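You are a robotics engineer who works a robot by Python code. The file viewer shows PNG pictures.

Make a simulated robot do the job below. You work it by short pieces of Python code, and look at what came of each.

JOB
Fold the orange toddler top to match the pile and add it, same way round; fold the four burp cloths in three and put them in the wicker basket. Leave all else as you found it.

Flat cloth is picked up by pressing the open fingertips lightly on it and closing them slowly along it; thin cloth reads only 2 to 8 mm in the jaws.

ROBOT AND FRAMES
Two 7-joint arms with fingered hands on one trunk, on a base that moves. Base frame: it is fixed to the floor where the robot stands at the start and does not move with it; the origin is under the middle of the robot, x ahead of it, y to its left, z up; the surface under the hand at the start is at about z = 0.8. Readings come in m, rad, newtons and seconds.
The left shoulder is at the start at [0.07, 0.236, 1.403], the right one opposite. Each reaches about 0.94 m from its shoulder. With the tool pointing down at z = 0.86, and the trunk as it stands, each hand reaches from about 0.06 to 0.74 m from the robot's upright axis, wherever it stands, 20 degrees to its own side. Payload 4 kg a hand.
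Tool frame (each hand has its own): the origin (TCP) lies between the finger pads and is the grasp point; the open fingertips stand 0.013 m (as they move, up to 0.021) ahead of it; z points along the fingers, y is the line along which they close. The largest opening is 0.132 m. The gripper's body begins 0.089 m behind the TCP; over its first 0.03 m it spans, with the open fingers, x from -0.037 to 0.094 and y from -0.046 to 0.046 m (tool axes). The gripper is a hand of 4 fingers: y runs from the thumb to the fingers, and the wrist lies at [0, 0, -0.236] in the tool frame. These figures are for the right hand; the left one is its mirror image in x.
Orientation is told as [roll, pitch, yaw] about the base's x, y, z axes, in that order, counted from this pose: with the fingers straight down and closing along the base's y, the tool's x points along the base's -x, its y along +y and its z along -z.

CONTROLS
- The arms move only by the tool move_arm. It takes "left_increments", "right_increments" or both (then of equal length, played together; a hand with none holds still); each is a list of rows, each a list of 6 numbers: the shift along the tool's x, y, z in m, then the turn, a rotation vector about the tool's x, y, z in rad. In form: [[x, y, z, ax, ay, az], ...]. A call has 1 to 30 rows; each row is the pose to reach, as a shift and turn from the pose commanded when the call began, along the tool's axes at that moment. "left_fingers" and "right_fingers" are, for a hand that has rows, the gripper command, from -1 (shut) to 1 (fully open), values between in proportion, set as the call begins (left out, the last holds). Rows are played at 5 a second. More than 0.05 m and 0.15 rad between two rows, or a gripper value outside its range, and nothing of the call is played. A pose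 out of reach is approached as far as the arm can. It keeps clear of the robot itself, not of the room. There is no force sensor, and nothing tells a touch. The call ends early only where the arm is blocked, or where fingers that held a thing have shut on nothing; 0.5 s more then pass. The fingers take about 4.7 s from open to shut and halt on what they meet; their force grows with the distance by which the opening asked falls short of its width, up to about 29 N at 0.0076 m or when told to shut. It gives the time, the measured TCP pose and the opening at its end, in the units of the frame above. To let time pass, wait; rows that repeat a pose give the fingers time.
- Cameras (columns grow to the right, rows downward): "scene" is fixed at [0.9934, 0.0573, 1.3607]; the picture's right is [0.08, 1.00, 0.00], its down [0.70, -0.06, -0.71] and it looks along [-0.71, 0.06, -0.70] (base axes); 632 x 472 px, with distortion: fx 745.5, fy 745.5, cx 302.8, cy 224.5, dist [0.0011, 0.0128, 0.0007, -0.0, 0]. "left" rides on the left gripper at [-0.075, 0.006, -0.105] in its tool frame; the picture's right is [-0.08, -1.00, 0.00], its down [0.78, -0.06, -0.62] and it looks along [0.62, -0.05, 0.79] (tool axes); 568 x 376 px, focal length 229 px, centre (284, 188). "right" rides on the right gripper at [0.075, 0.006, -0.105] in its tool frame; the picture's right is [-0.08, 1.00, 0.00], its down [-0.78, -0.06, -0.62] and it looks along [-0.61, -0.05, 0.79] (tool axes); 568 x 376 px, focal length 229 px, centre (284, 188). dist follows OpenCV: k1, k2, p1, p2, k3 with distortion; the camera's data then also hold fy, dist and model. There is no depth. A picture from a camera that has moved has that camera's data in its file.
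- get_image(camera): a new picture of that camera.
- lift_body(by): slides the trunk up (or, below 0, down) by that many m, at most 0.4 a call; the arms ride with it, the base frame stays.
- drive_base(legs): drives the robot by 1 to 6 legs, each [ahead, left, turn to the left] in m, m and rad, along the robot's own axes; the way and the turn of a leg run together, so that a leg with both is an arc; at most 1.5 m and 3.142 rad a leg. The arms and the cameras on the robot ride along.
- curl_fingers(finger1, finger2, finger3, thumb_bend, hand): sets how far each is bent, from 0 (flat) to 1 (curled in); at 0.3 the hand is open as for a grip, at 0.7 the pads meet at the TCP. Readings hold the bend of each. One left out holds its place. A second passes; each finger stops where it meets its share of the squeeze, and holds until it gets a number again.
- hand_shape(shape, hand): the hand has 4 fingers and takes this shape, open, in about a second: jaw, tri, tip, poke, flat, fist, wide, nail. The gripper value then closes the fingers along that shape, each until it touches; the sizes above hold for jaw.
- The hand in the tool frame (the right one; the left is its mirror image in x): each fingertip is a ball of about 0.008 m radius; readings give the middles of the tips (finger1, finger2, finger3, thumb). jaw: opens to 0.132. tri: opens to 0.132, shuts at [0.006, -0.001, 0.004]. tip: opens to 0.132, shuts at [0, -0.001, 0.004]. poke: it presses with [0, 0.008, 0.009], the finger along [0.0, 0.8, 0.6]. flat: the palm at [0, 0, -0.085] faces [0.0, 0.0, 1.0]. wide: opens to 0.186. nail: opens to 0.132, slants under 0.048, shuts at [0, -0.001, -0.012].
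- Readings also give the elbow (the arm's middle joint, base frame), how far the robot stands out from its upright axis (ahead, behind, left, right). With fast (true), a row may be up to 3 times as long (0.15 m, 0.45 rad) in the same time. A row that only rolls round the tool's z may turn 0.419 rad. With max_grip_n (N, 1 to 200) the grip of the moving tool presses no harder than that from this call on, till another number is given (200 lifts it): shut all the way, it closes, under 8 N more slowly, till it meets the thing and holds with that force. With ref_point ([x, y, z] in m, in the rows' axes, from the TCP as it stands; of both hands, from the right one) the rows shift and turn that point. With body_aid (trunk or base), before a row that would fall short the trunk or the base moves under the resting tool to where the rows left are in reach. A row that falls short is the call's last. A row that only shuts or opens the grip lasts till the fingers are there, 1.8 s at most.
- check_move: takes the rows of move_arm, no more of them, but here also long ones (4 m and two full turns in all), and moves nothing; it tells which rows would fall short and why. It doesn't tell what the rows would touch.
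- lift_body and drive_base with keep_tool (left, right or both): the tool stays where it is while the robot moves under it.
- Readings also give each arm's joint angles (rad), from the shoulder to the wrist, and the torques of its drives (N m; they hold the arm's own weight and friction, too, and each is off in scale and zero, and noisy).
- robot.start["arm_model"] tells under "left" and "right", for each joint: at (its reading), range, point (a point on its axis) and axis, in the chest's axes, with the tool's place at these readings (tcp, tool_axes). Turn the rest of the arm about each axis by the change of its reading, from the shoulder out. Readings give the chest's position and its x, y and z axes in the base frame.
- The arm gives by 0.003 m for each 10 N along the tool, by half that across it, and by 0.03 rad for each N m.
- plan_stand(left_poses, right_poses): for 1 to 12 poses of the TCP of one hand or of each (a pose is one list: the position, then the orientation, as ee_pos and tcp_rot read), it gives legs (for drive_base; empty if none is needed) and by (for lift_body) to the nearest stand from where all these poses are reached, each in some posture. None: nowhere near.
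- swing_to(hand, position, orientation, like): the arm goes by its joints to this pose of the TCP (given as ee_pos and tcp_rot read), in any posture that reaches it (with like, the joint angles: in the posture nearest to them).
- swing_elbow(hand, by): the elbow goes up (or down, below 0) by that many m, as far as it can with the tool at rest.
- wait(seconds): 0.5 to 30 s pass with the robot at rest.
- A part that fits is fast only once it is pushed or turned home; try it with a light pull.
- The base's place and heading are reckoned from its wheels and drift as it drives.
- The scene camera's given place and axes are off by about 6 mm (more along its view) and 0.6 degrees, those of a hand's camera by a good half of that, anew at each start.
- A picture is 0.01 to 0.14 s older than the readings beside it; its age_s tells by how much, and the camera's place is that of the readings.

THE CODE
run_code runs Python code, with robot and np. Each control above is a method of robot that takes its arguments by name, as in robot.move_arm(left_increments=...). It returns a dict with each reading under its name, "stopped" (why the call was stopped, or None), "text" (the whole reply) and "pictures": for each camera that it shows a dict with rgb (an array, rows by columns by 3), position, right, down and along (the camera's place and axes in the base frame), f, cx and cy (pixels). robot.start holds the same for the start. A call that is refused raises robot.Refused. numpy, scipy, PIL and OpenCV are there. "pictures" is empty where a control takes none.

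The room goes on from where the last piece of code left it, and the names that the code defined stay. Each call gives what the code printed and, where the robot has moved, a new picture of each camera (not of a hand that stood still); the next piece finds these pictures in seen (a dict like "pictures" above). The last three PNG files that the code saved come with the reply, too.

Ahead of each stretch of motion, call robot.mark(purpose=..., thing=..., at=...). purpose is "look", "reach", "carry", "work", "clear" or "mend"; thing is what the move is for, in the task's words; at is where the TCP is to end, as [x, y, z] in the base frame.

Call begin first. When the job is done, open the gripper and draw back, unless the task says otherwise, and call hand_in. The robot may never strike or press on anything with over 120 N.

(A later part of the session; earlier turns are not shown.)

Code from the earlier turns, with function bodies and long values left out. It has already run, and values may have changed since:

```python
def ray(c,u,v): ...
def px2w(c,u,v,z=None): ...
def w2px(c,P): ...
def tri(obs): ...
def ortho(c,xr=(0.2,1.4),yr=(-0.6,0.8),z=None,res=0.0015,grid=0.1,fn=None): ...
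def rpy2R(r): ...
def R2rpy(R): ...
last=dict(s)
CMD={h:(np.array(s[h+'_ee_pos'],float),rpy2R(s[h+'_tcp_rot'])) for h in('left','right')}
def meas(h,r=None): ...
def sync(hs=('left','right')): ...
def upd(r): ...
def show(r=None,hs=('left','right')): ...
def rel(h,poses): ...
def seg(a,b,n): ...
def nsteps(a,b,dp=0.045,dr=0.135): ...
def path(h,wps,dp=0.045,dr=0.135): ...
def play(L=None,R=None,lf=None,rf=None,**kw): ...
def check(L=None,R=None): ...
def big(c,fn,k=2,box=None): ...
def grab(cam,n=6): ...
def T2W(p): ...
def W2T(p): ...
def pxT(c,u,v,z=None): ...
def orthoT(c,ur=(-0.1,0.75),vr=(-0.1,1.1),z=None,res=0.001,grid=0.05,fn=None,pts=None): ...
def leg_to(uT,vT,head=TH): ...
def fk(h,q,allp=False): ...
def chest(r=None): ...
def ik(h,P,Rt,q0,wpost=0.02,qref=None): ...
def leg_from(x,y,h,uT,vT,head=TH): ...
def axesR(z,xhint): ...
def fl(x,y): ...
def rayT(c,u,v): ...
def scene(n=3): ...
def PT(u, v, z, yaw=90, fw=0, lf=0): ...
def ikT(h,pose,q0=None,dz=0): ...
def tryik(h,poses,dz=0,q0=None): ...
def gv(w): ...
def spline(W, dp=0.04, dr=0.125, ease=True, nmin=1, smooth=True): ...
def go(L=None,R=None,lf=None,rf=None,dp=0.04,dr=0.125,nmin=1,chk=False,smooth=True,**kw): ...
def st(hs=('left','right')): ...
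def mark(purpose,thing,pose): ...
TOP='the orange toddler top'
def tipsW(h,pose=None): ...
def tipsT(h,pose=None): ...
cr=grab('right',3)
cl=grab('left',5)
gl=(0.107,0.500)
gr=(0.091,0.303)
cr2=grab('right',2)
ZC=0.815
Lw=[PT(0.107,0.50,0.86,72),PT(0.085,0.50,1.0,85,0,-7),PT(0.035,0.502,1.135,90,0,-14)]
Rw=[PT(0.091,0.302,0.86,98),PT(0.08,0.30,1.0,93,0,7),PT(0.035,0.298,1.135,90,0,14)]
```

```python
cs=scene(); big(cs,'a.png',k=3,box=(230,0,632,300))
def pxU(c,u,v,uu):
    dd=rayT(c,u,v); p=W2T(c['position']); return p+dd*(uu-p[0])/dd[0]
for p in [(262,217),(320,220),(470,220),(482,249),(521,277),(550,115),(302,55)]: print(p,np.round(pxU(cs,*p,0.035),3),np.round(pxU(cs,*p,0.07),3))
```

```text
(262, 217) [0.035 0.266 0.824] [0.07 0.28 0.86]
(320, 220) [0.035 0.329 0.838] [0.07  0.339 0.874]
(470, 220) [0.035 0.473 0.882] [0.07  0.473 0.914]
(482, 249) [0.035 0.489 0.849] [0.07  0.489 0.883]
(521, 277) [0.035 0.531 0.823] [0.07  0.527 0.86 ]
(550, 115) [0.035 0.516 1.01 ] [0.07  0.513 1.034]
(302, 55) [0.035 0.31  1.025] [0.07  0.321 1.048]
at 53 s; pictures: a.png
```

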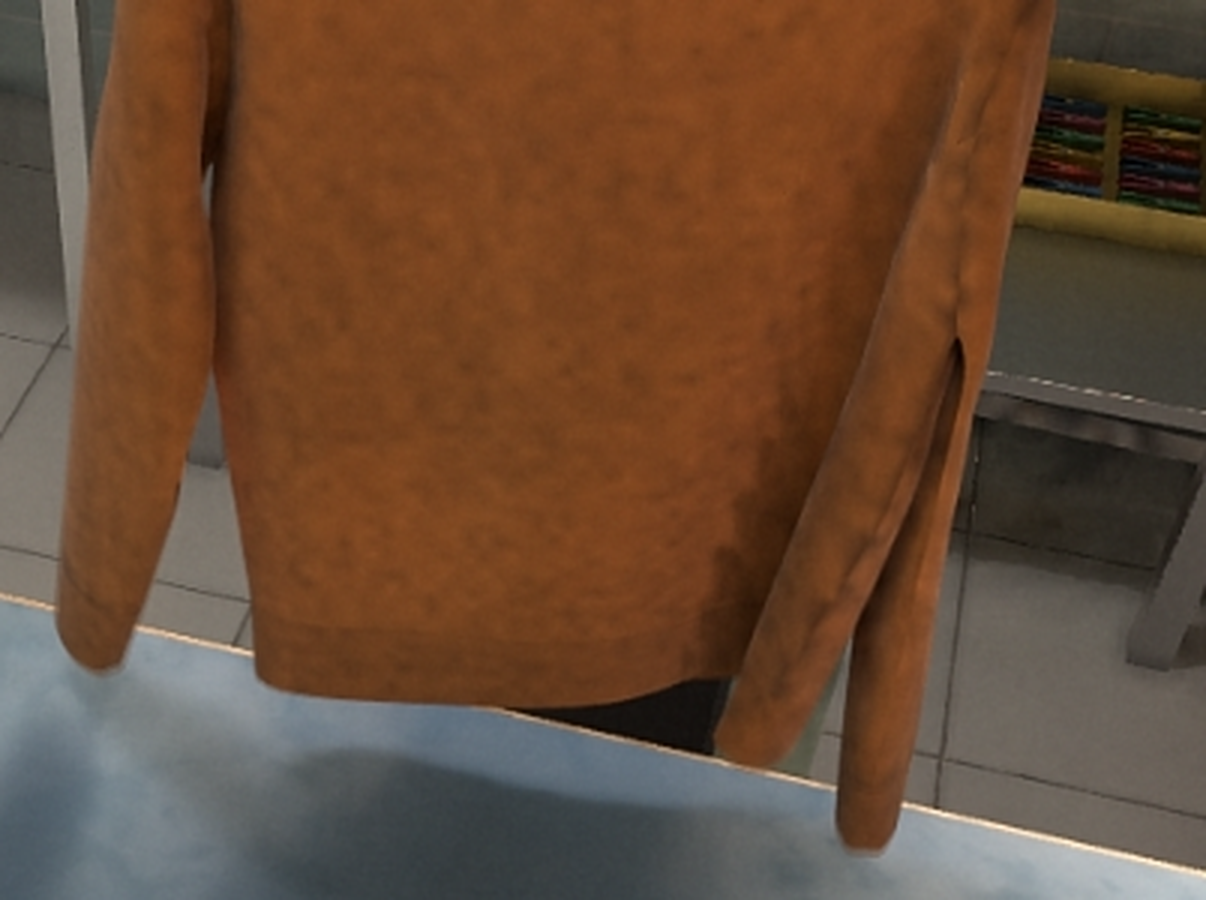

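```python
Lw=[PT(0.10,0.503,1.085,90,0,-11),PT(0.22,0.503,0.975,94,-5,-6),PT(0.32,0.503,0.87,100,-12,0),PT(0.358,0.503,0.828,103,-15,0)]
Rw=[PT(0.10,0.297,1.085,90,0,11),PT(0.22,0.297,0.975,86,-5,6),PT(0.32,0.297,0.87,80,-12,0),PT(0.358,0.297,0.828,77,-15,0)]
go(L=Lw,R=Rw,dp=0.03,chk=True)
mark('work',TOP,Rw[-1])
r=go(L=Lw,R=Rw,dp=0.03); st()
```

```text
16 rows left hand would fall short: row 16 (row 16: joint 3 at its end (1 is at the shoulder); short by 0.009 m and 0.017 rad; another posture of the arm reaches the last pose; with body_aid the robot looks for a place from which the rows are in reach)
t 59.1 stop None chestz 1.205
l T [0.3489 0.5023 0.8337] err [-9.1 -0.7  5.7] rot 0.5 w 0.0 tips [[-0.0221, -0.013, -0.0016], [0.0004, 0.0162, 0.0106], [0.0237, -0.0141, -0.0035], [0.0001, 0.0036, -0.0009]] q [1.688, -0.15, -2.529, 0.688, -1.129, 0.998, -0.459] tq [27.59, -0.37, 2.85, -6.71, -0.43, 0.05, -0.18]
r T [0.357  0.2963 0.8284] err [-1.  -0.7  0.4] rot 0.3 w 0.0 tips [[0.0234, -0.0134, -0.0018], [0.0002, 0.0111, 0.0083], [-0.0223, -0.0137, -0.0032], [0.0002, 0.0014, 0.0004]] q [1.63, -0.127, -2.545, 0.565, -1.229, 1.011, -0.63] tq [23.99, 1.39, 1.3, -5.27, -0.37, -0.11, 0.09]
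at 59 s; pictures: scene, right, left
```

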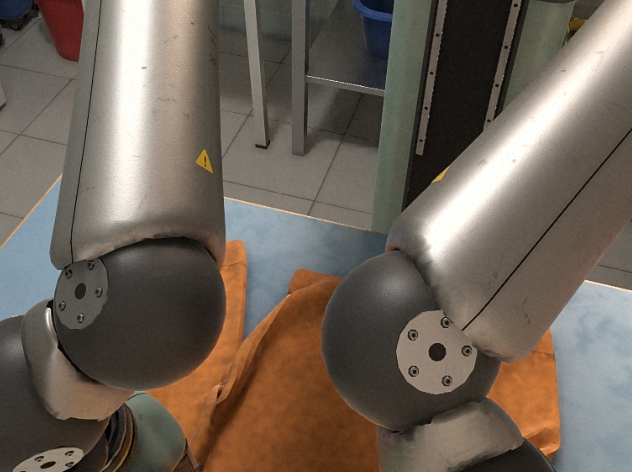

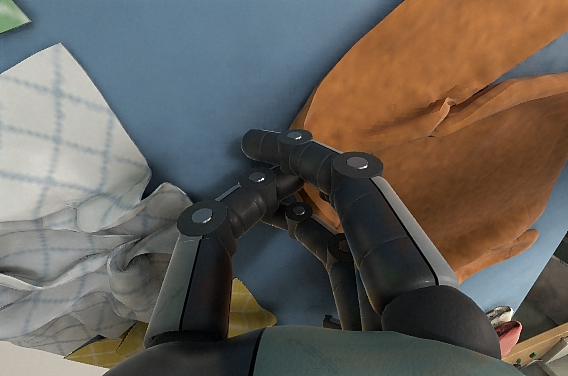

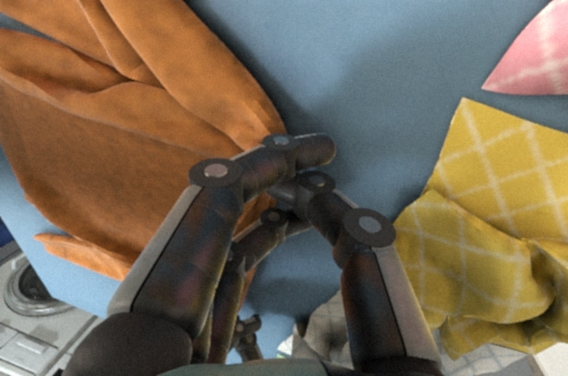

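```python
sync(['left'])
Lw=[PT(0.345,0.51,0.875,100,-5,0),PT(0.22,0.64,1.0,90,0,0)]
Rw=[PT(0.35,0.29,0.875,80,-5,0),PT(0.22,0.16,1.0,90,0,0)]
mark('clear',TOP,Rw[-1])
r=play(L=[CMD['left']]*5,R=[CMD['right']]*5,lf=gv(0.05),rf=gv(0.05))
r=go(L=Lw,R=Rw,dp=[0.015,0.04]); st()
def views(ur=(-0.05,0.5),vr=(0.05,0.8),z=0.805,res=0.0007,pts=None,which='slr'):
    global cs,cl,cr
    if 's' in which: cs=scene(2); orthoT(cs,ur,vr,z,res,fn='s.png',pts=pts)
    if 'l' in which: cl=grab('left',4); orthoT(cl,ur,vr,z,res,fn='l.png',pts=pts)
    if 'r' in which: cr=grab('right',2); orthoT(cr,ur,vr,z,res,fn='r.png',pts=pts)
views()
```

```text
t 64.5 stop None chestz 1.2063
l T [0.2194 0.6397 1.0005] err [-0.6 -0.3  0.5] rot 0.5 w 0.0498 tips [[-0.0232, 0.0329, 0.0048], [-0.0007, 0.0329, 0.0051], [0.0224, 0.0335, 0.0049], [0.0003, -0.035, 0.0033]] q [2.211, 0.696, -2.094, 1.946, -1.309, 0.407, -0.386] tq [18.46, -5.27, 9.39, -3.71, -0.1, 0.23, -0.19]
r T [0.2191 0.1586 1.0013] err [-0.9 -1.4  1.3] rot 0.2 w 0.0494 tips [[0.0227, 0.0335, 0.0055], [0.0005, 0.0325, 0.0053], [-0.0229, 0.0328, 0.0049], [-0.0003, -0.0342, 0.004]] q [2.265, 0.759, -2.178, 1.936, -1.306, 0.414, -0.496] tq [16.07, -3.71, 8.18, -2.97, -0.08, 0.06, 0.06]
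at 65 s; pictures: scene, right, left, s.png, l.png, r.png
```

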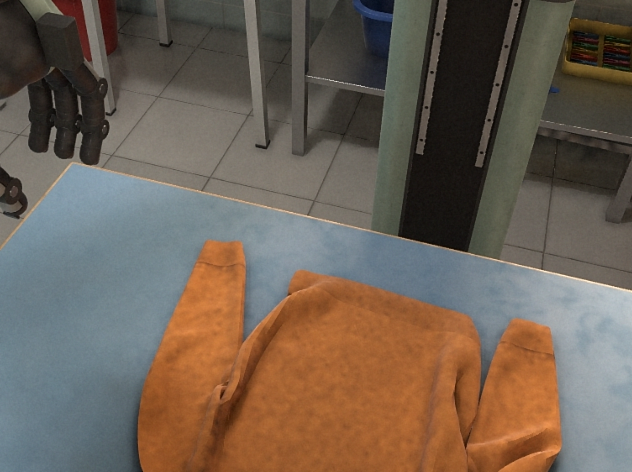

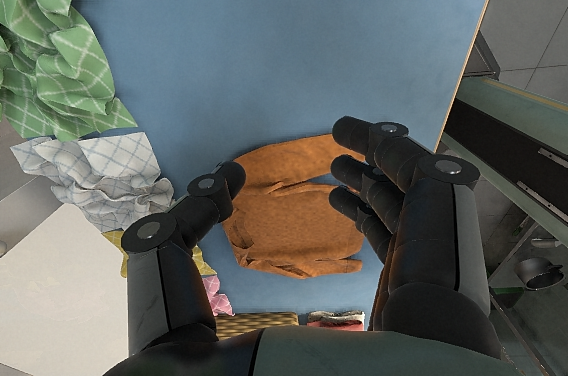

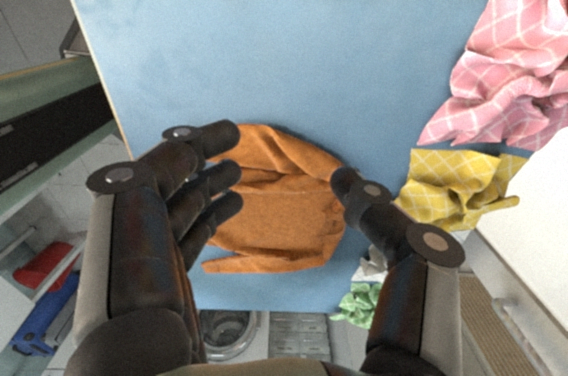

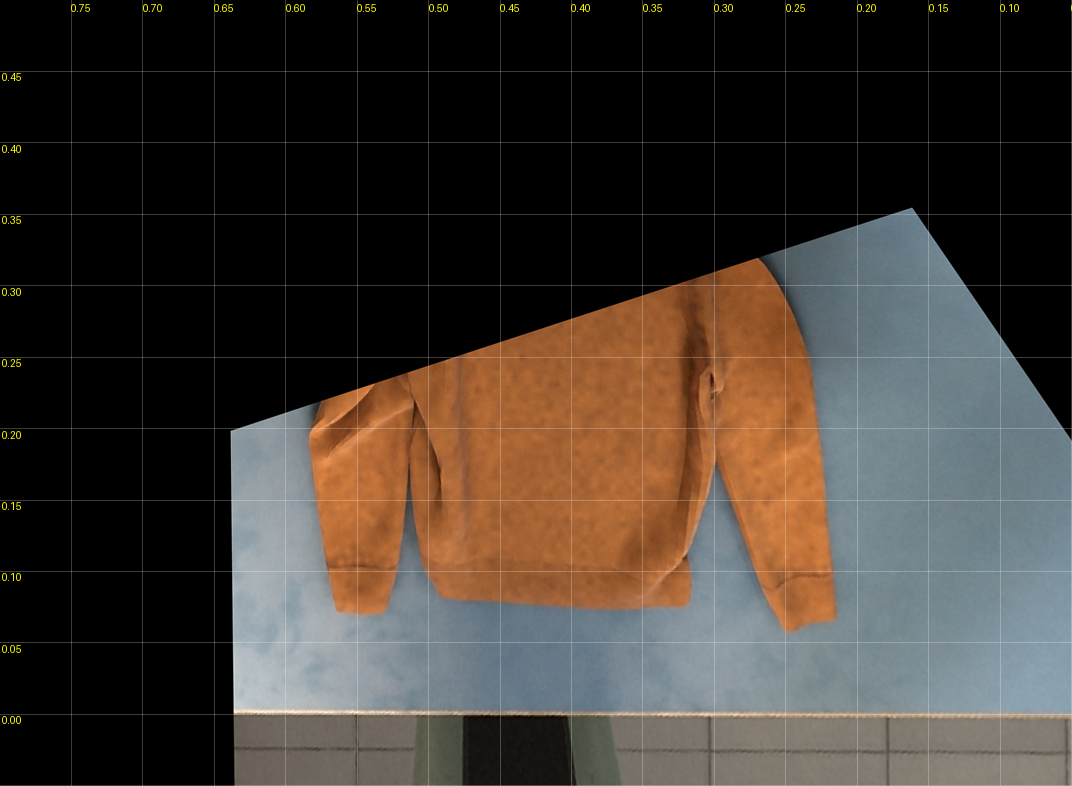

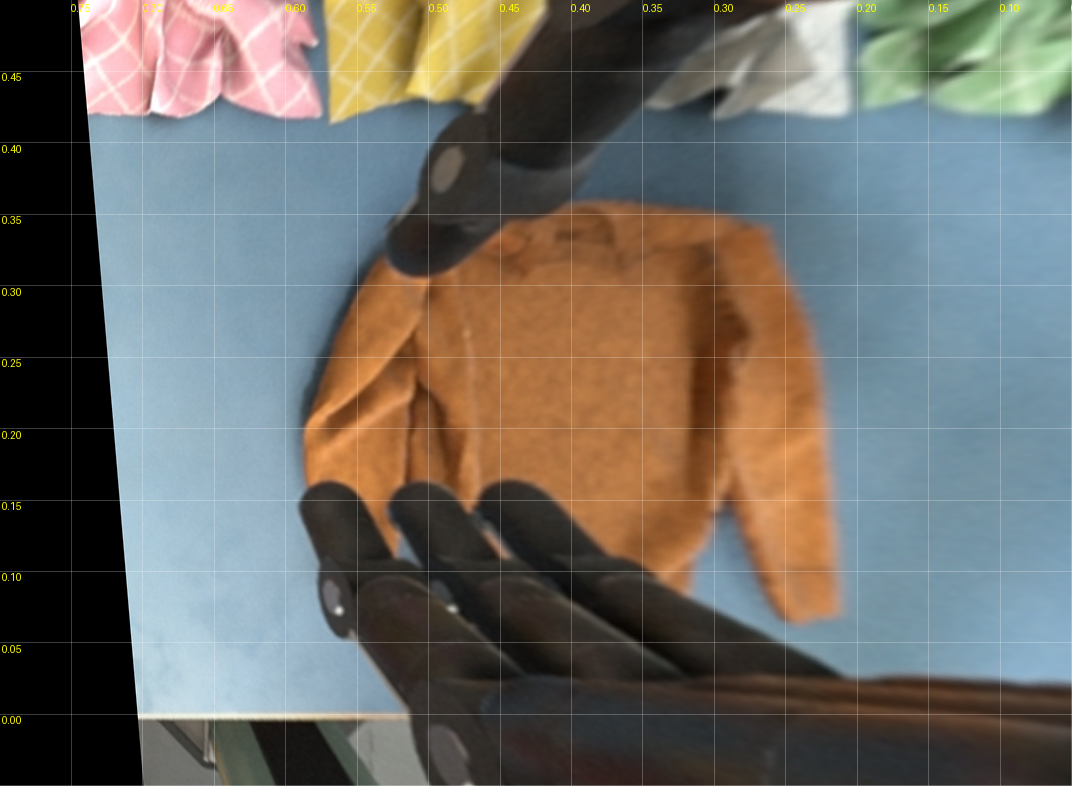

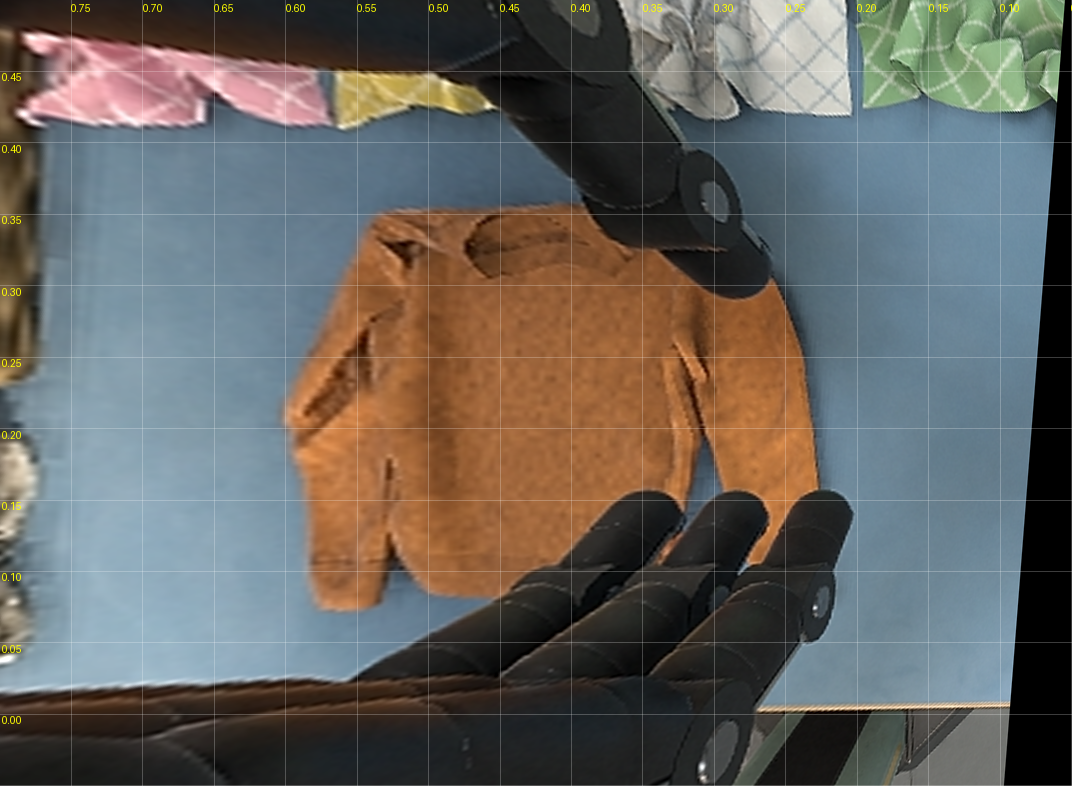

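```python
cs=scene(5); cr=grab('right',5); cl=grab('left',8)
big(cs,'a.png',k=2.8,box=(125,225,575,472)); big(cr,'b.png',k=6.5,box=(205,120,385,290)); big(cl,'c.png',k=6.5,box=(190,110,370,285))
```

```text
at 65 s; pictures: a.png, b.png, c.png
```

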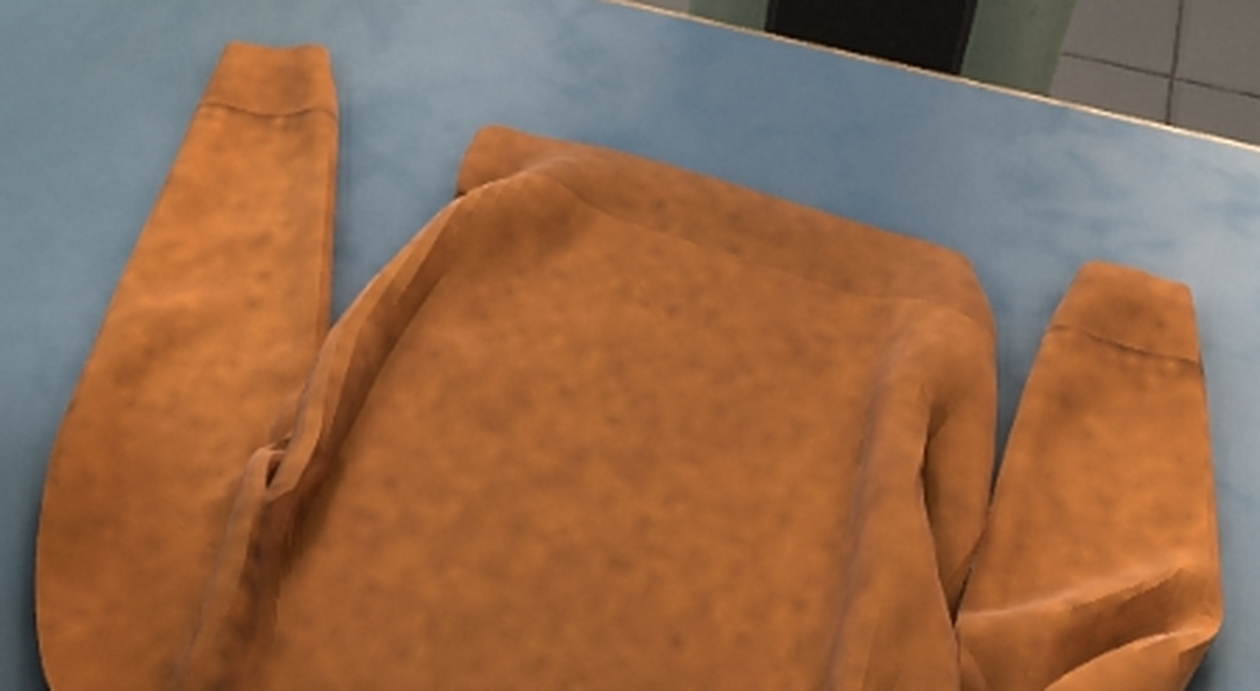

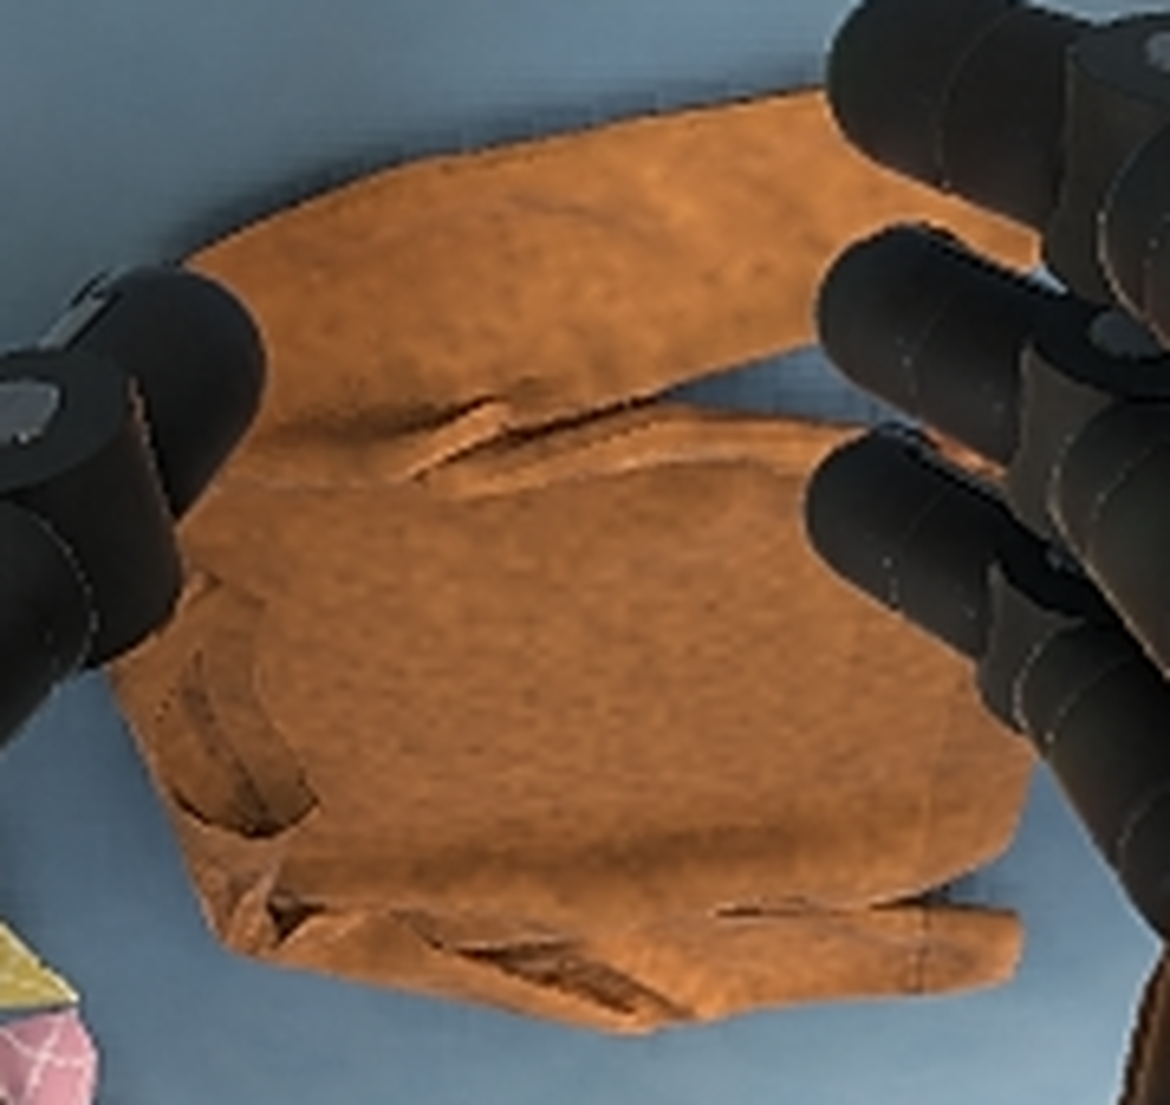

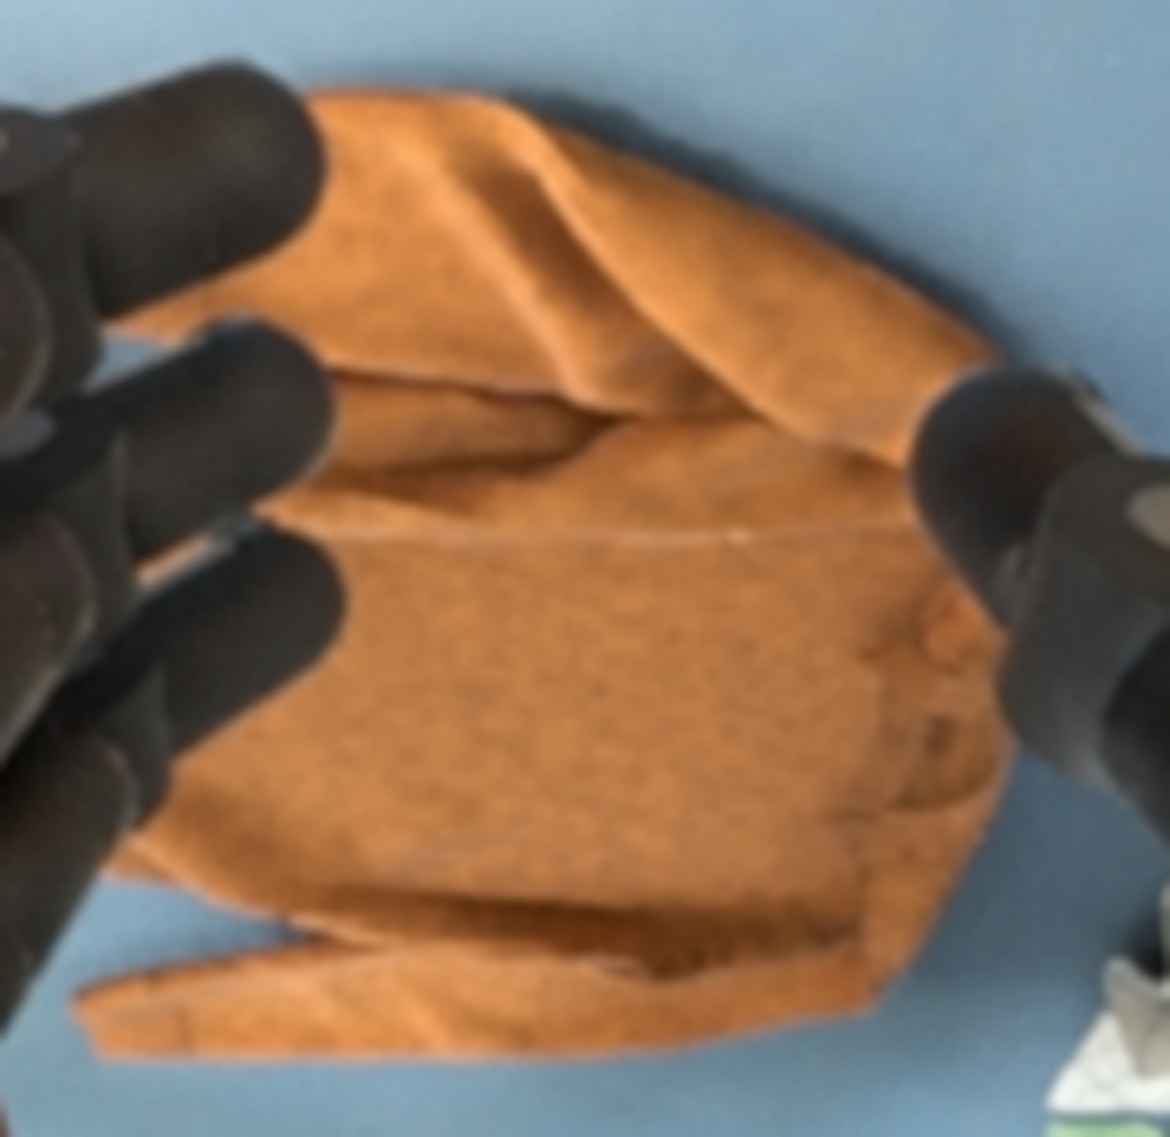

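```python
def PTtip(h,u,v,z,yaw=90,fw=0,lf=0,idx=1,off=None):
    p,R=PT(u,v,z,yaw,fw,lf); o=np.array(last[h+'_fingertips'][idx]) if off is None else np.array(off); return (p-R@o,R)
f=lambda u,z,fw=22: PTtip('right',u,0.405,z,90,fw)
Rw=[f(0.25,0.87),f(0.283,0.8155)]
Rw2=[f(0.335,0.8155),f(0.365,0.828),f(0.395,0.826),f(0.39,0.88)]
go(R=Rw+Rw2,chk=True)
mark('mend',TOP+": its collar",Rw2[-2])
r=go(R=Rw+Rw2,dp=[0.04,0.02,0.013,0.013,0.013,0.03])
r=go(R=[PT(0.25,0.27,0.97,90,5)]); st(['right'])
views(which='lr')
```

```text
17 rows every row is in reach
t 72.8 stop None chestz 1.2055
r T [0.249  0.2687 0.9705] err [-1.  -1.3  0.5] rot 0.3 w 0.0494 tips [[0.0227, 0.0335, 0.0055], [0.0005, 0.0325, 0.0053], [-0.0229, 0.0328, 0.0049], [-0.0001, -0.035, 0.0038]] q [2.135, 0.517, -2.093, 1.894, -1.178, 0.298, -0.248] tq [17.05, -1.29, 7.77, -3.12, -0.05, 0.0, 0.05]
at 73 s; pictures: scene, right, l.png, r.png
```

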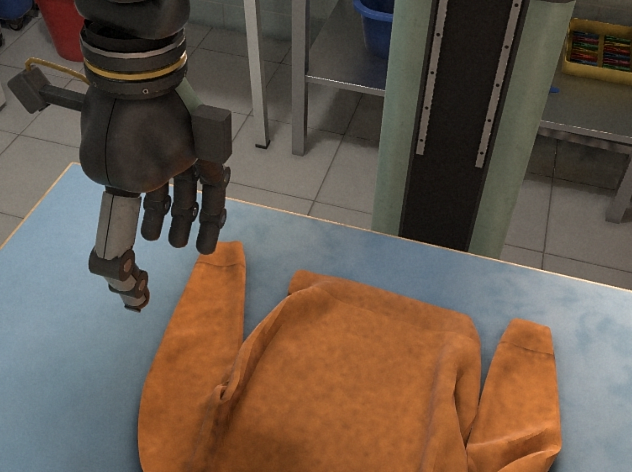

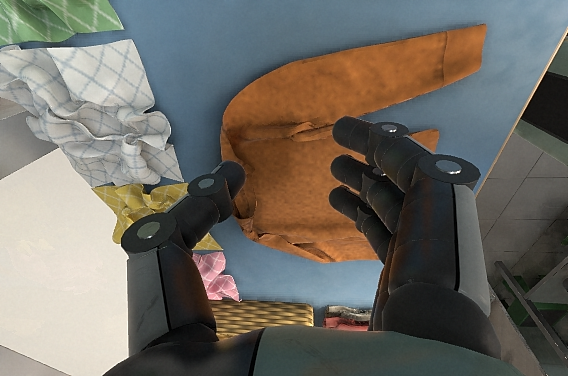

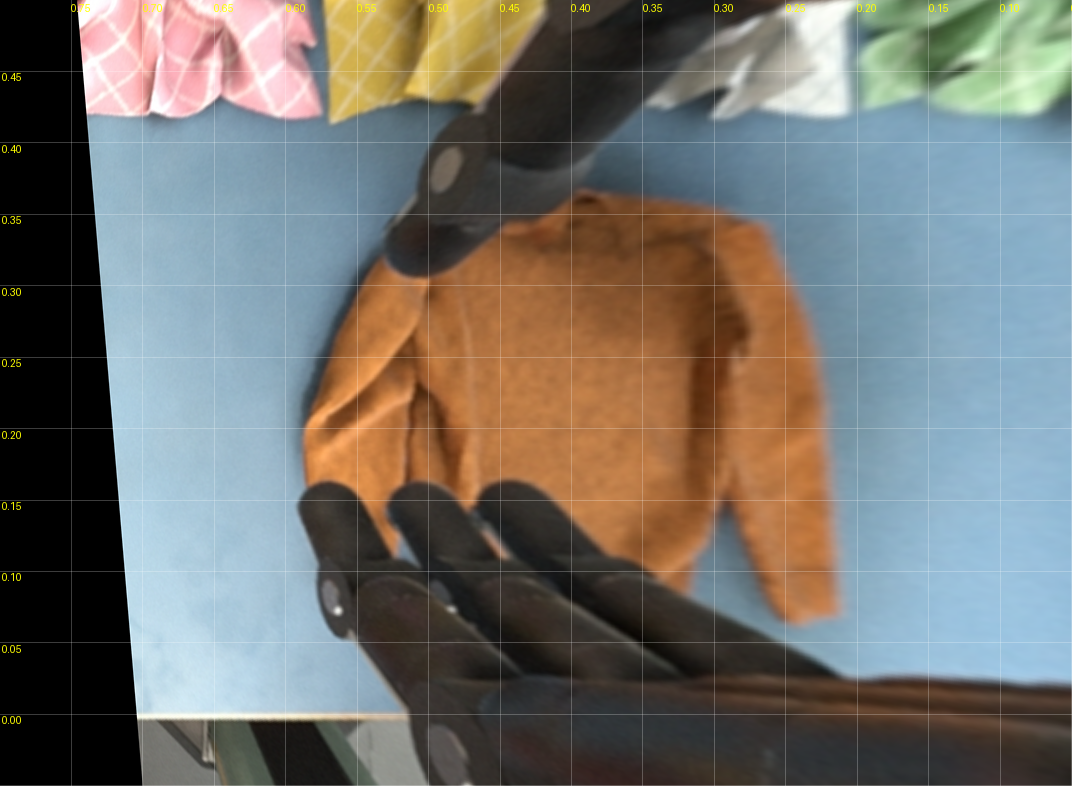

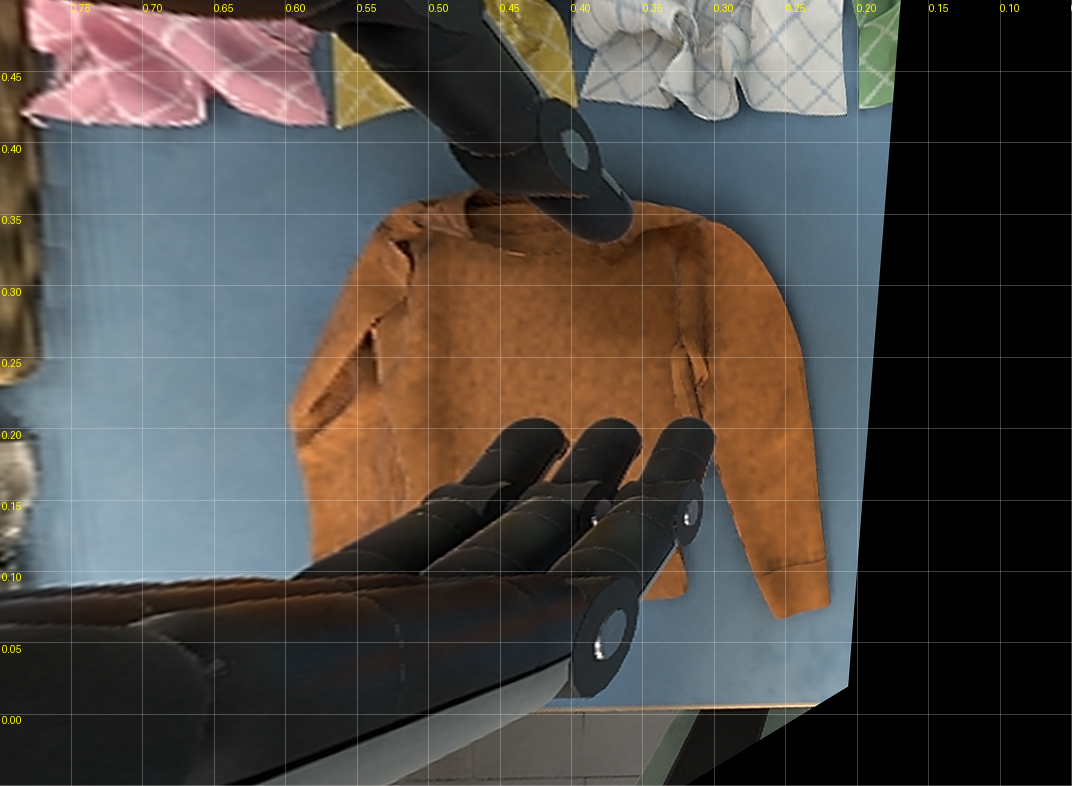

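```python
def pinch(L=None,R=None,via=None,g=-0.98,press=0.0025,n=10,hover=0.035,lf=None,rf=None,zc=None,close=True,nmin=1):
    # L,R: (u,v,yaw[,fw,lf]); comes down on the cloth and closes
    zc=ZC if zc is None else zc
    W={}
    for h,a in(('L',L),('R',R)):
        if a: W[h]=((via or {}).get(h,[]))+[PT(a[0],a[1],zc+hover,*a[2:]),PT(a[0],a[1],zc-press,*a[2:])]
    m=len(next(iter(W.values())))
    r=go(L=W.get('L'),R=W.get('R'),dp=[0.04]*(m-1)+[0.015],lf=lf,rf=rf,nmin=nmin)
    if r['stopped'] or not close: return r
    return play(L=[W['L'][-1]]*n if L else None,R=[W['R'][-1]]*n if R else None,lf=g if L else None,rf=g if R else None)
mark('reach',TOP+": its cuffs",PT(0.078,0.236,0.8125))
r=pinch(L=(0.087,0.548,90),R=(0.078,0.236,94),lf=gv(0.04),rf=gv(0.04),n=8); st()
```

```text
t 79.4 stop None chestz 1.2044
l T [0.0883 0.546  0.8157] err [ 1.3 -2.   3.2] rot 0.6 w 0.0 tips [[-0.0224, -0.011, -0.0022], [0.0, 0.0081, 0.007], [0.0229, -0.0154, -0.0032], [-0.0004, -0.0075, 0.0013]] q [1.82, 0.485, -2.149, 2.265, -1.072, -0.12, 0.126] tq [14.36, -2.3, 5.46, 3.41, 0.18, 0.87, -0.15]
r T [0.0794 0.2339 0.815 ] err [ 1.4 -2.1  2.5] rot 0.5 w 0.0 tips [[0.0233, -0.0137, -0.0021], [-0.0004, 0.0066, 0.0071], [-0.0229, -0.0098, -0.0024], [-0.0001, -0.0094, 0.0034]] q [1.831, 0.684, -2.192, 2.334, -1.1, -0.164, -0.096] tq [11.26, -1.2, 4.13, 2.1, -0.07, 0.61, 0.09]
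at 79 s; pictures: scene, right, left
```

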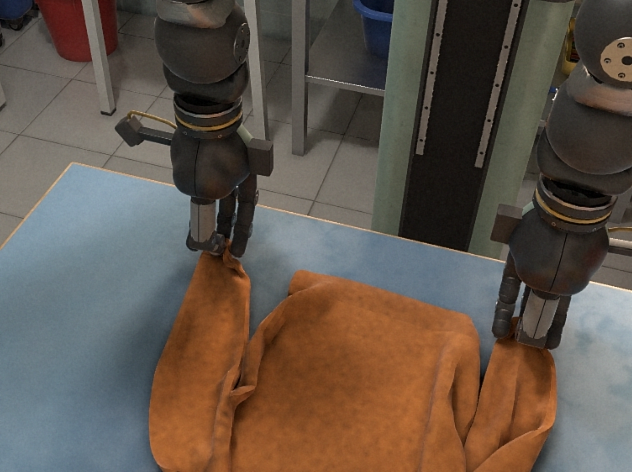

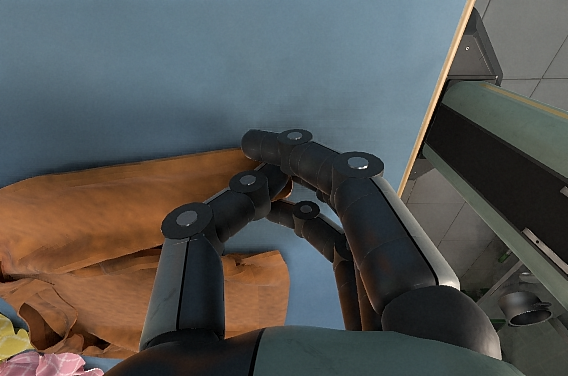

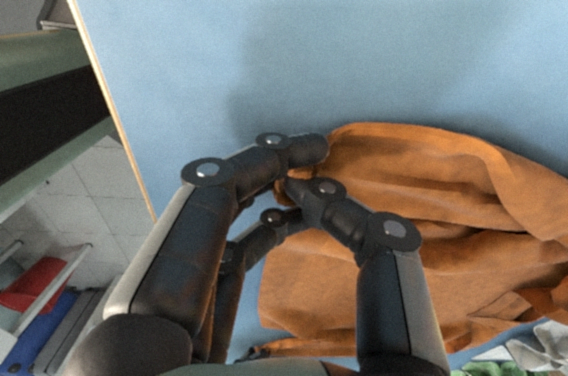

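```python
Lw=[PT(0.095,0.565,0.85,84),PT(0.135,0.64,0.86,58),PT(0.175,0.700,0.85,35)]
Rw=[PT(0.088,0.22,0.85,100),PT(0.13,0.155,0.86,122),PT(0.175,0.100,0.85,145)]
mark('work',TOP+": spread its sleeves",Rw[-1])
r=go(L=Lw,R=Rw,dp=0.022); st()
views(vr=(0.02,0.78))
```

```text
t 82.7 stop None chestz 1.2049
l T [0.1753 0.6991 0.8494] err [ 0.3 -0.9 -0.6] rot 0.6 w 0.0 tips [[-0.0226, -0.0115, -0.0022], [-0.0009, 0.0105, 0.0093], [0.0229, -0.0154, -0.0032], [-0.0004, 0.0002, -0.0016]] q [1.944, 0.902, -2.206, 2.063, -1.162, 0.038, -1.426] tq [16.71, -4.53, 9.0, -0.41, 0.04, 0.11, -0.31]
r T [0.1746 0.098  0.8502] err [-0.4 -2.   0.2] rot 0.3 w 0.0 tips [[0.0233, -0.0137, -0.0021], [-0.0004, 0.0112, 0.0088], [-0.0229, -0.0119, -0.0022], [-0.0009, -0.0001, -0.0009]] q [1.977, 0.99, -2.244, 2.026, -1.178, 0.054, -1.566] tq [14.35, -3.83, 8.11, -0.23, -0.06, -0.08, 0.07]
at 83 s; pictures: scene, right, left, s.png, l.png, r.png
```

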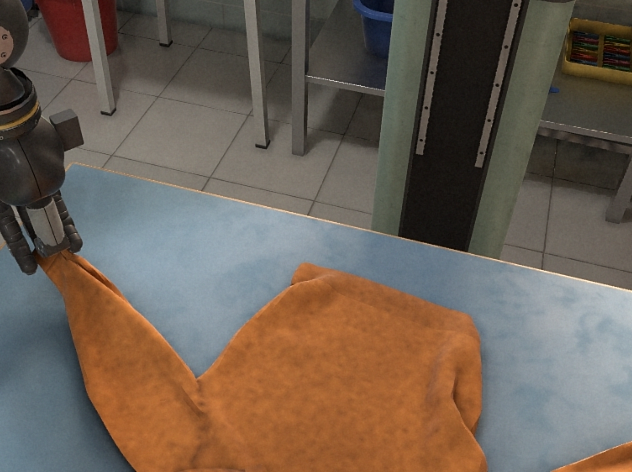

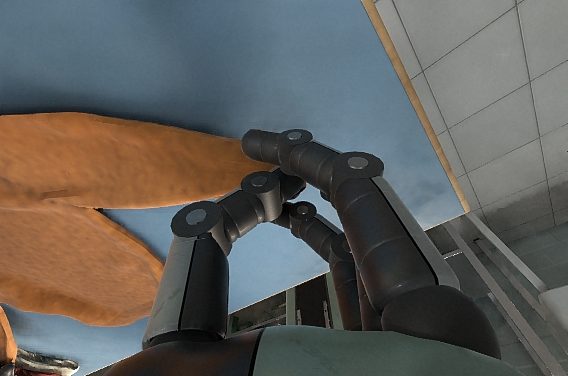

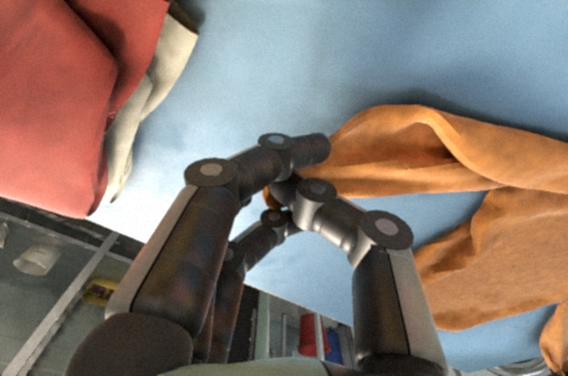

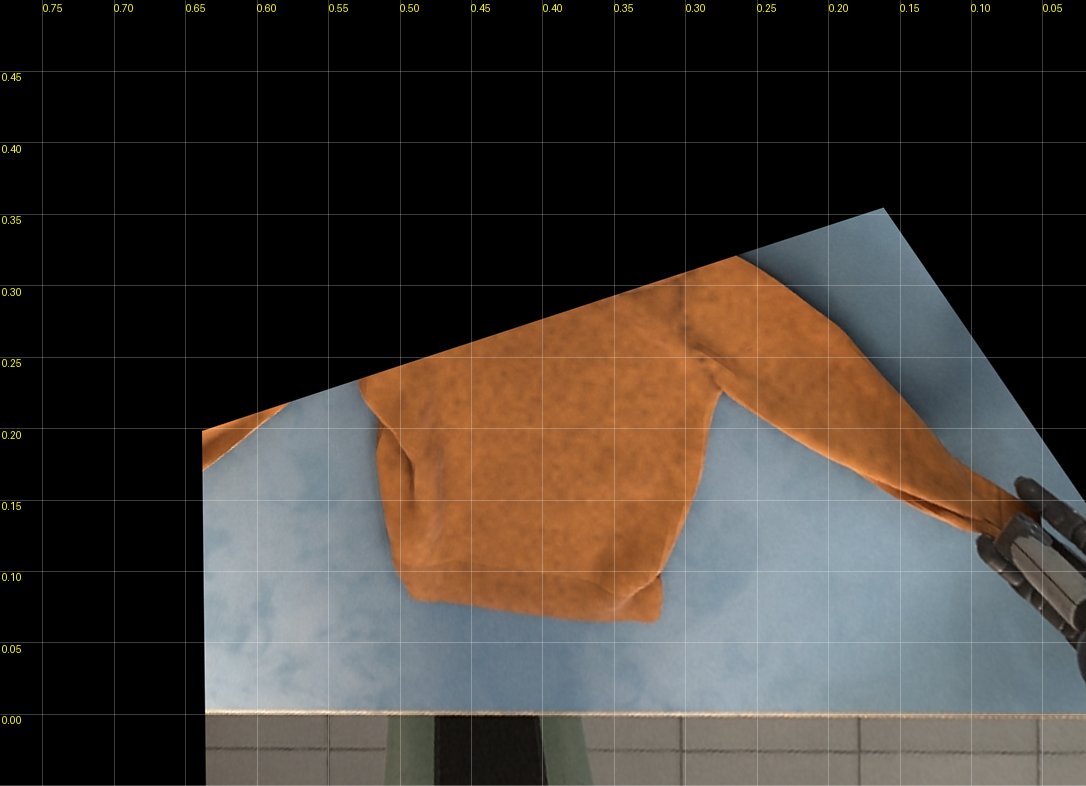

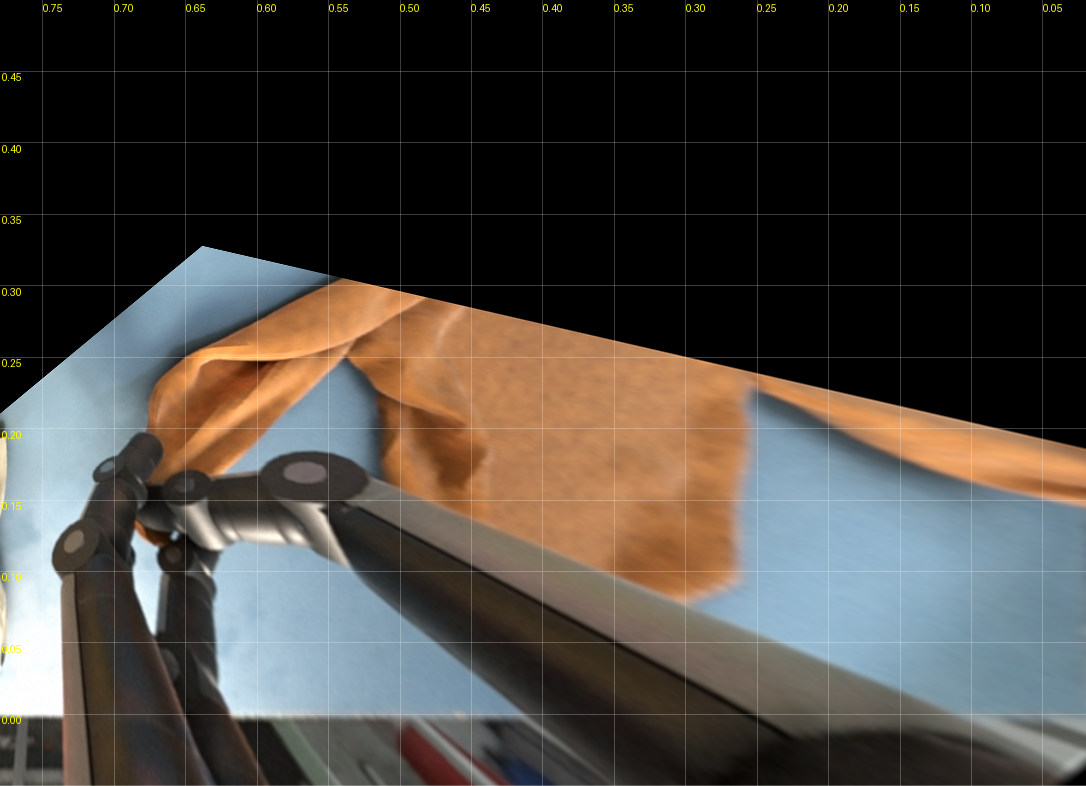

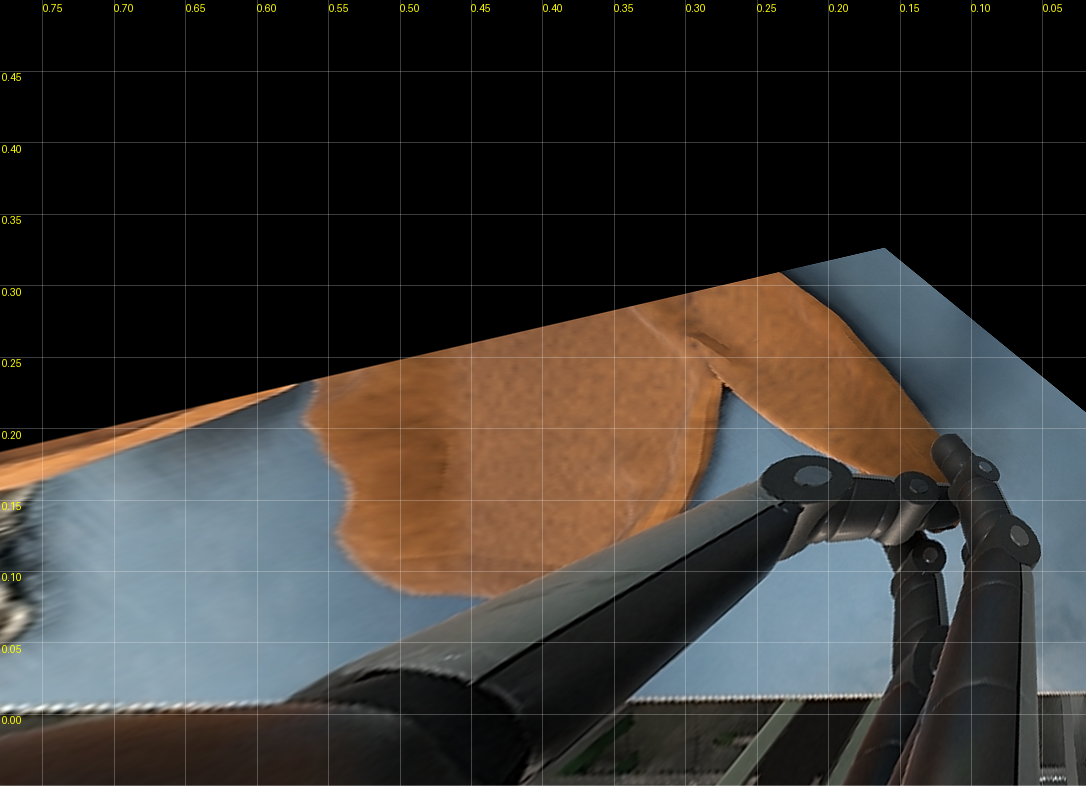

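```python
Lw=[PT(0.172,0.712,0.826,35)]; Rw=[PT(0.172,0.092,0.826,145)]
mark('work',TOP+": spread its sleeves",Rw[-1])
r=go(L=Lw,R=Rw,dp=0.015)
Lw=[PT(0.172,0.705,0.88,40),PT(0.27,0.53,1.0,90)]
Rw=[PT(0.172,0.097,0.88,140),PT(0.27,0.27,1.0,90)]
mark('clear',TOP,Rw[-1])
r=play(L=[CMD['left']]*4,R=[CMD['right']]*4,lf=gv(0.04),rf=gv(0.04))
r=go(L=Lw,R=Rw,dp=[0.018,0.04]); st()
views(vr=(0.02,0.78),which='lr'); big(cr,'a.png',k=2.2)
```

```text
t 89.4 stop None chestz 1.2055
l T [0.2701 0.5294 1.0005] err [ 0.1 -0.6  0.5] rot 0.4 w 0.04 tips [[-0.023, 0.0277, 0.0052], [0.0006, 0.0279, 0.005], [0.0232, 0.0285, 0.0051], [-0.0004, -0.0308, 0.0042]] q [2.131, 0.358, -2.059, 1.667, -1.246, 0.485, -0.3] tq [22.41, -1.02, 8.69, -4.78, -0.14, 0.14, -0.26]
r T [0.2691 0.2688 1.0005] err [-0.9 -1.2  0.5] rot 0.2 w 0.0414 tips [[0.0219, 0.0285, 0.0055], [-0.001, 0.0281, 0.0047], [-0.0224, 0.0277, 0.0044], [0.0001, -0.0302, 0.003]] q [2.138, 0.447, -2.075, 1.695, -1.271, 0.473, -0.389] tq [18.24, 0.15, 7.77, -3.24, 0.09, -0.12, -0.01]
at 89 s; pictures: scene, right, left, l.png, r.png, a.png
```

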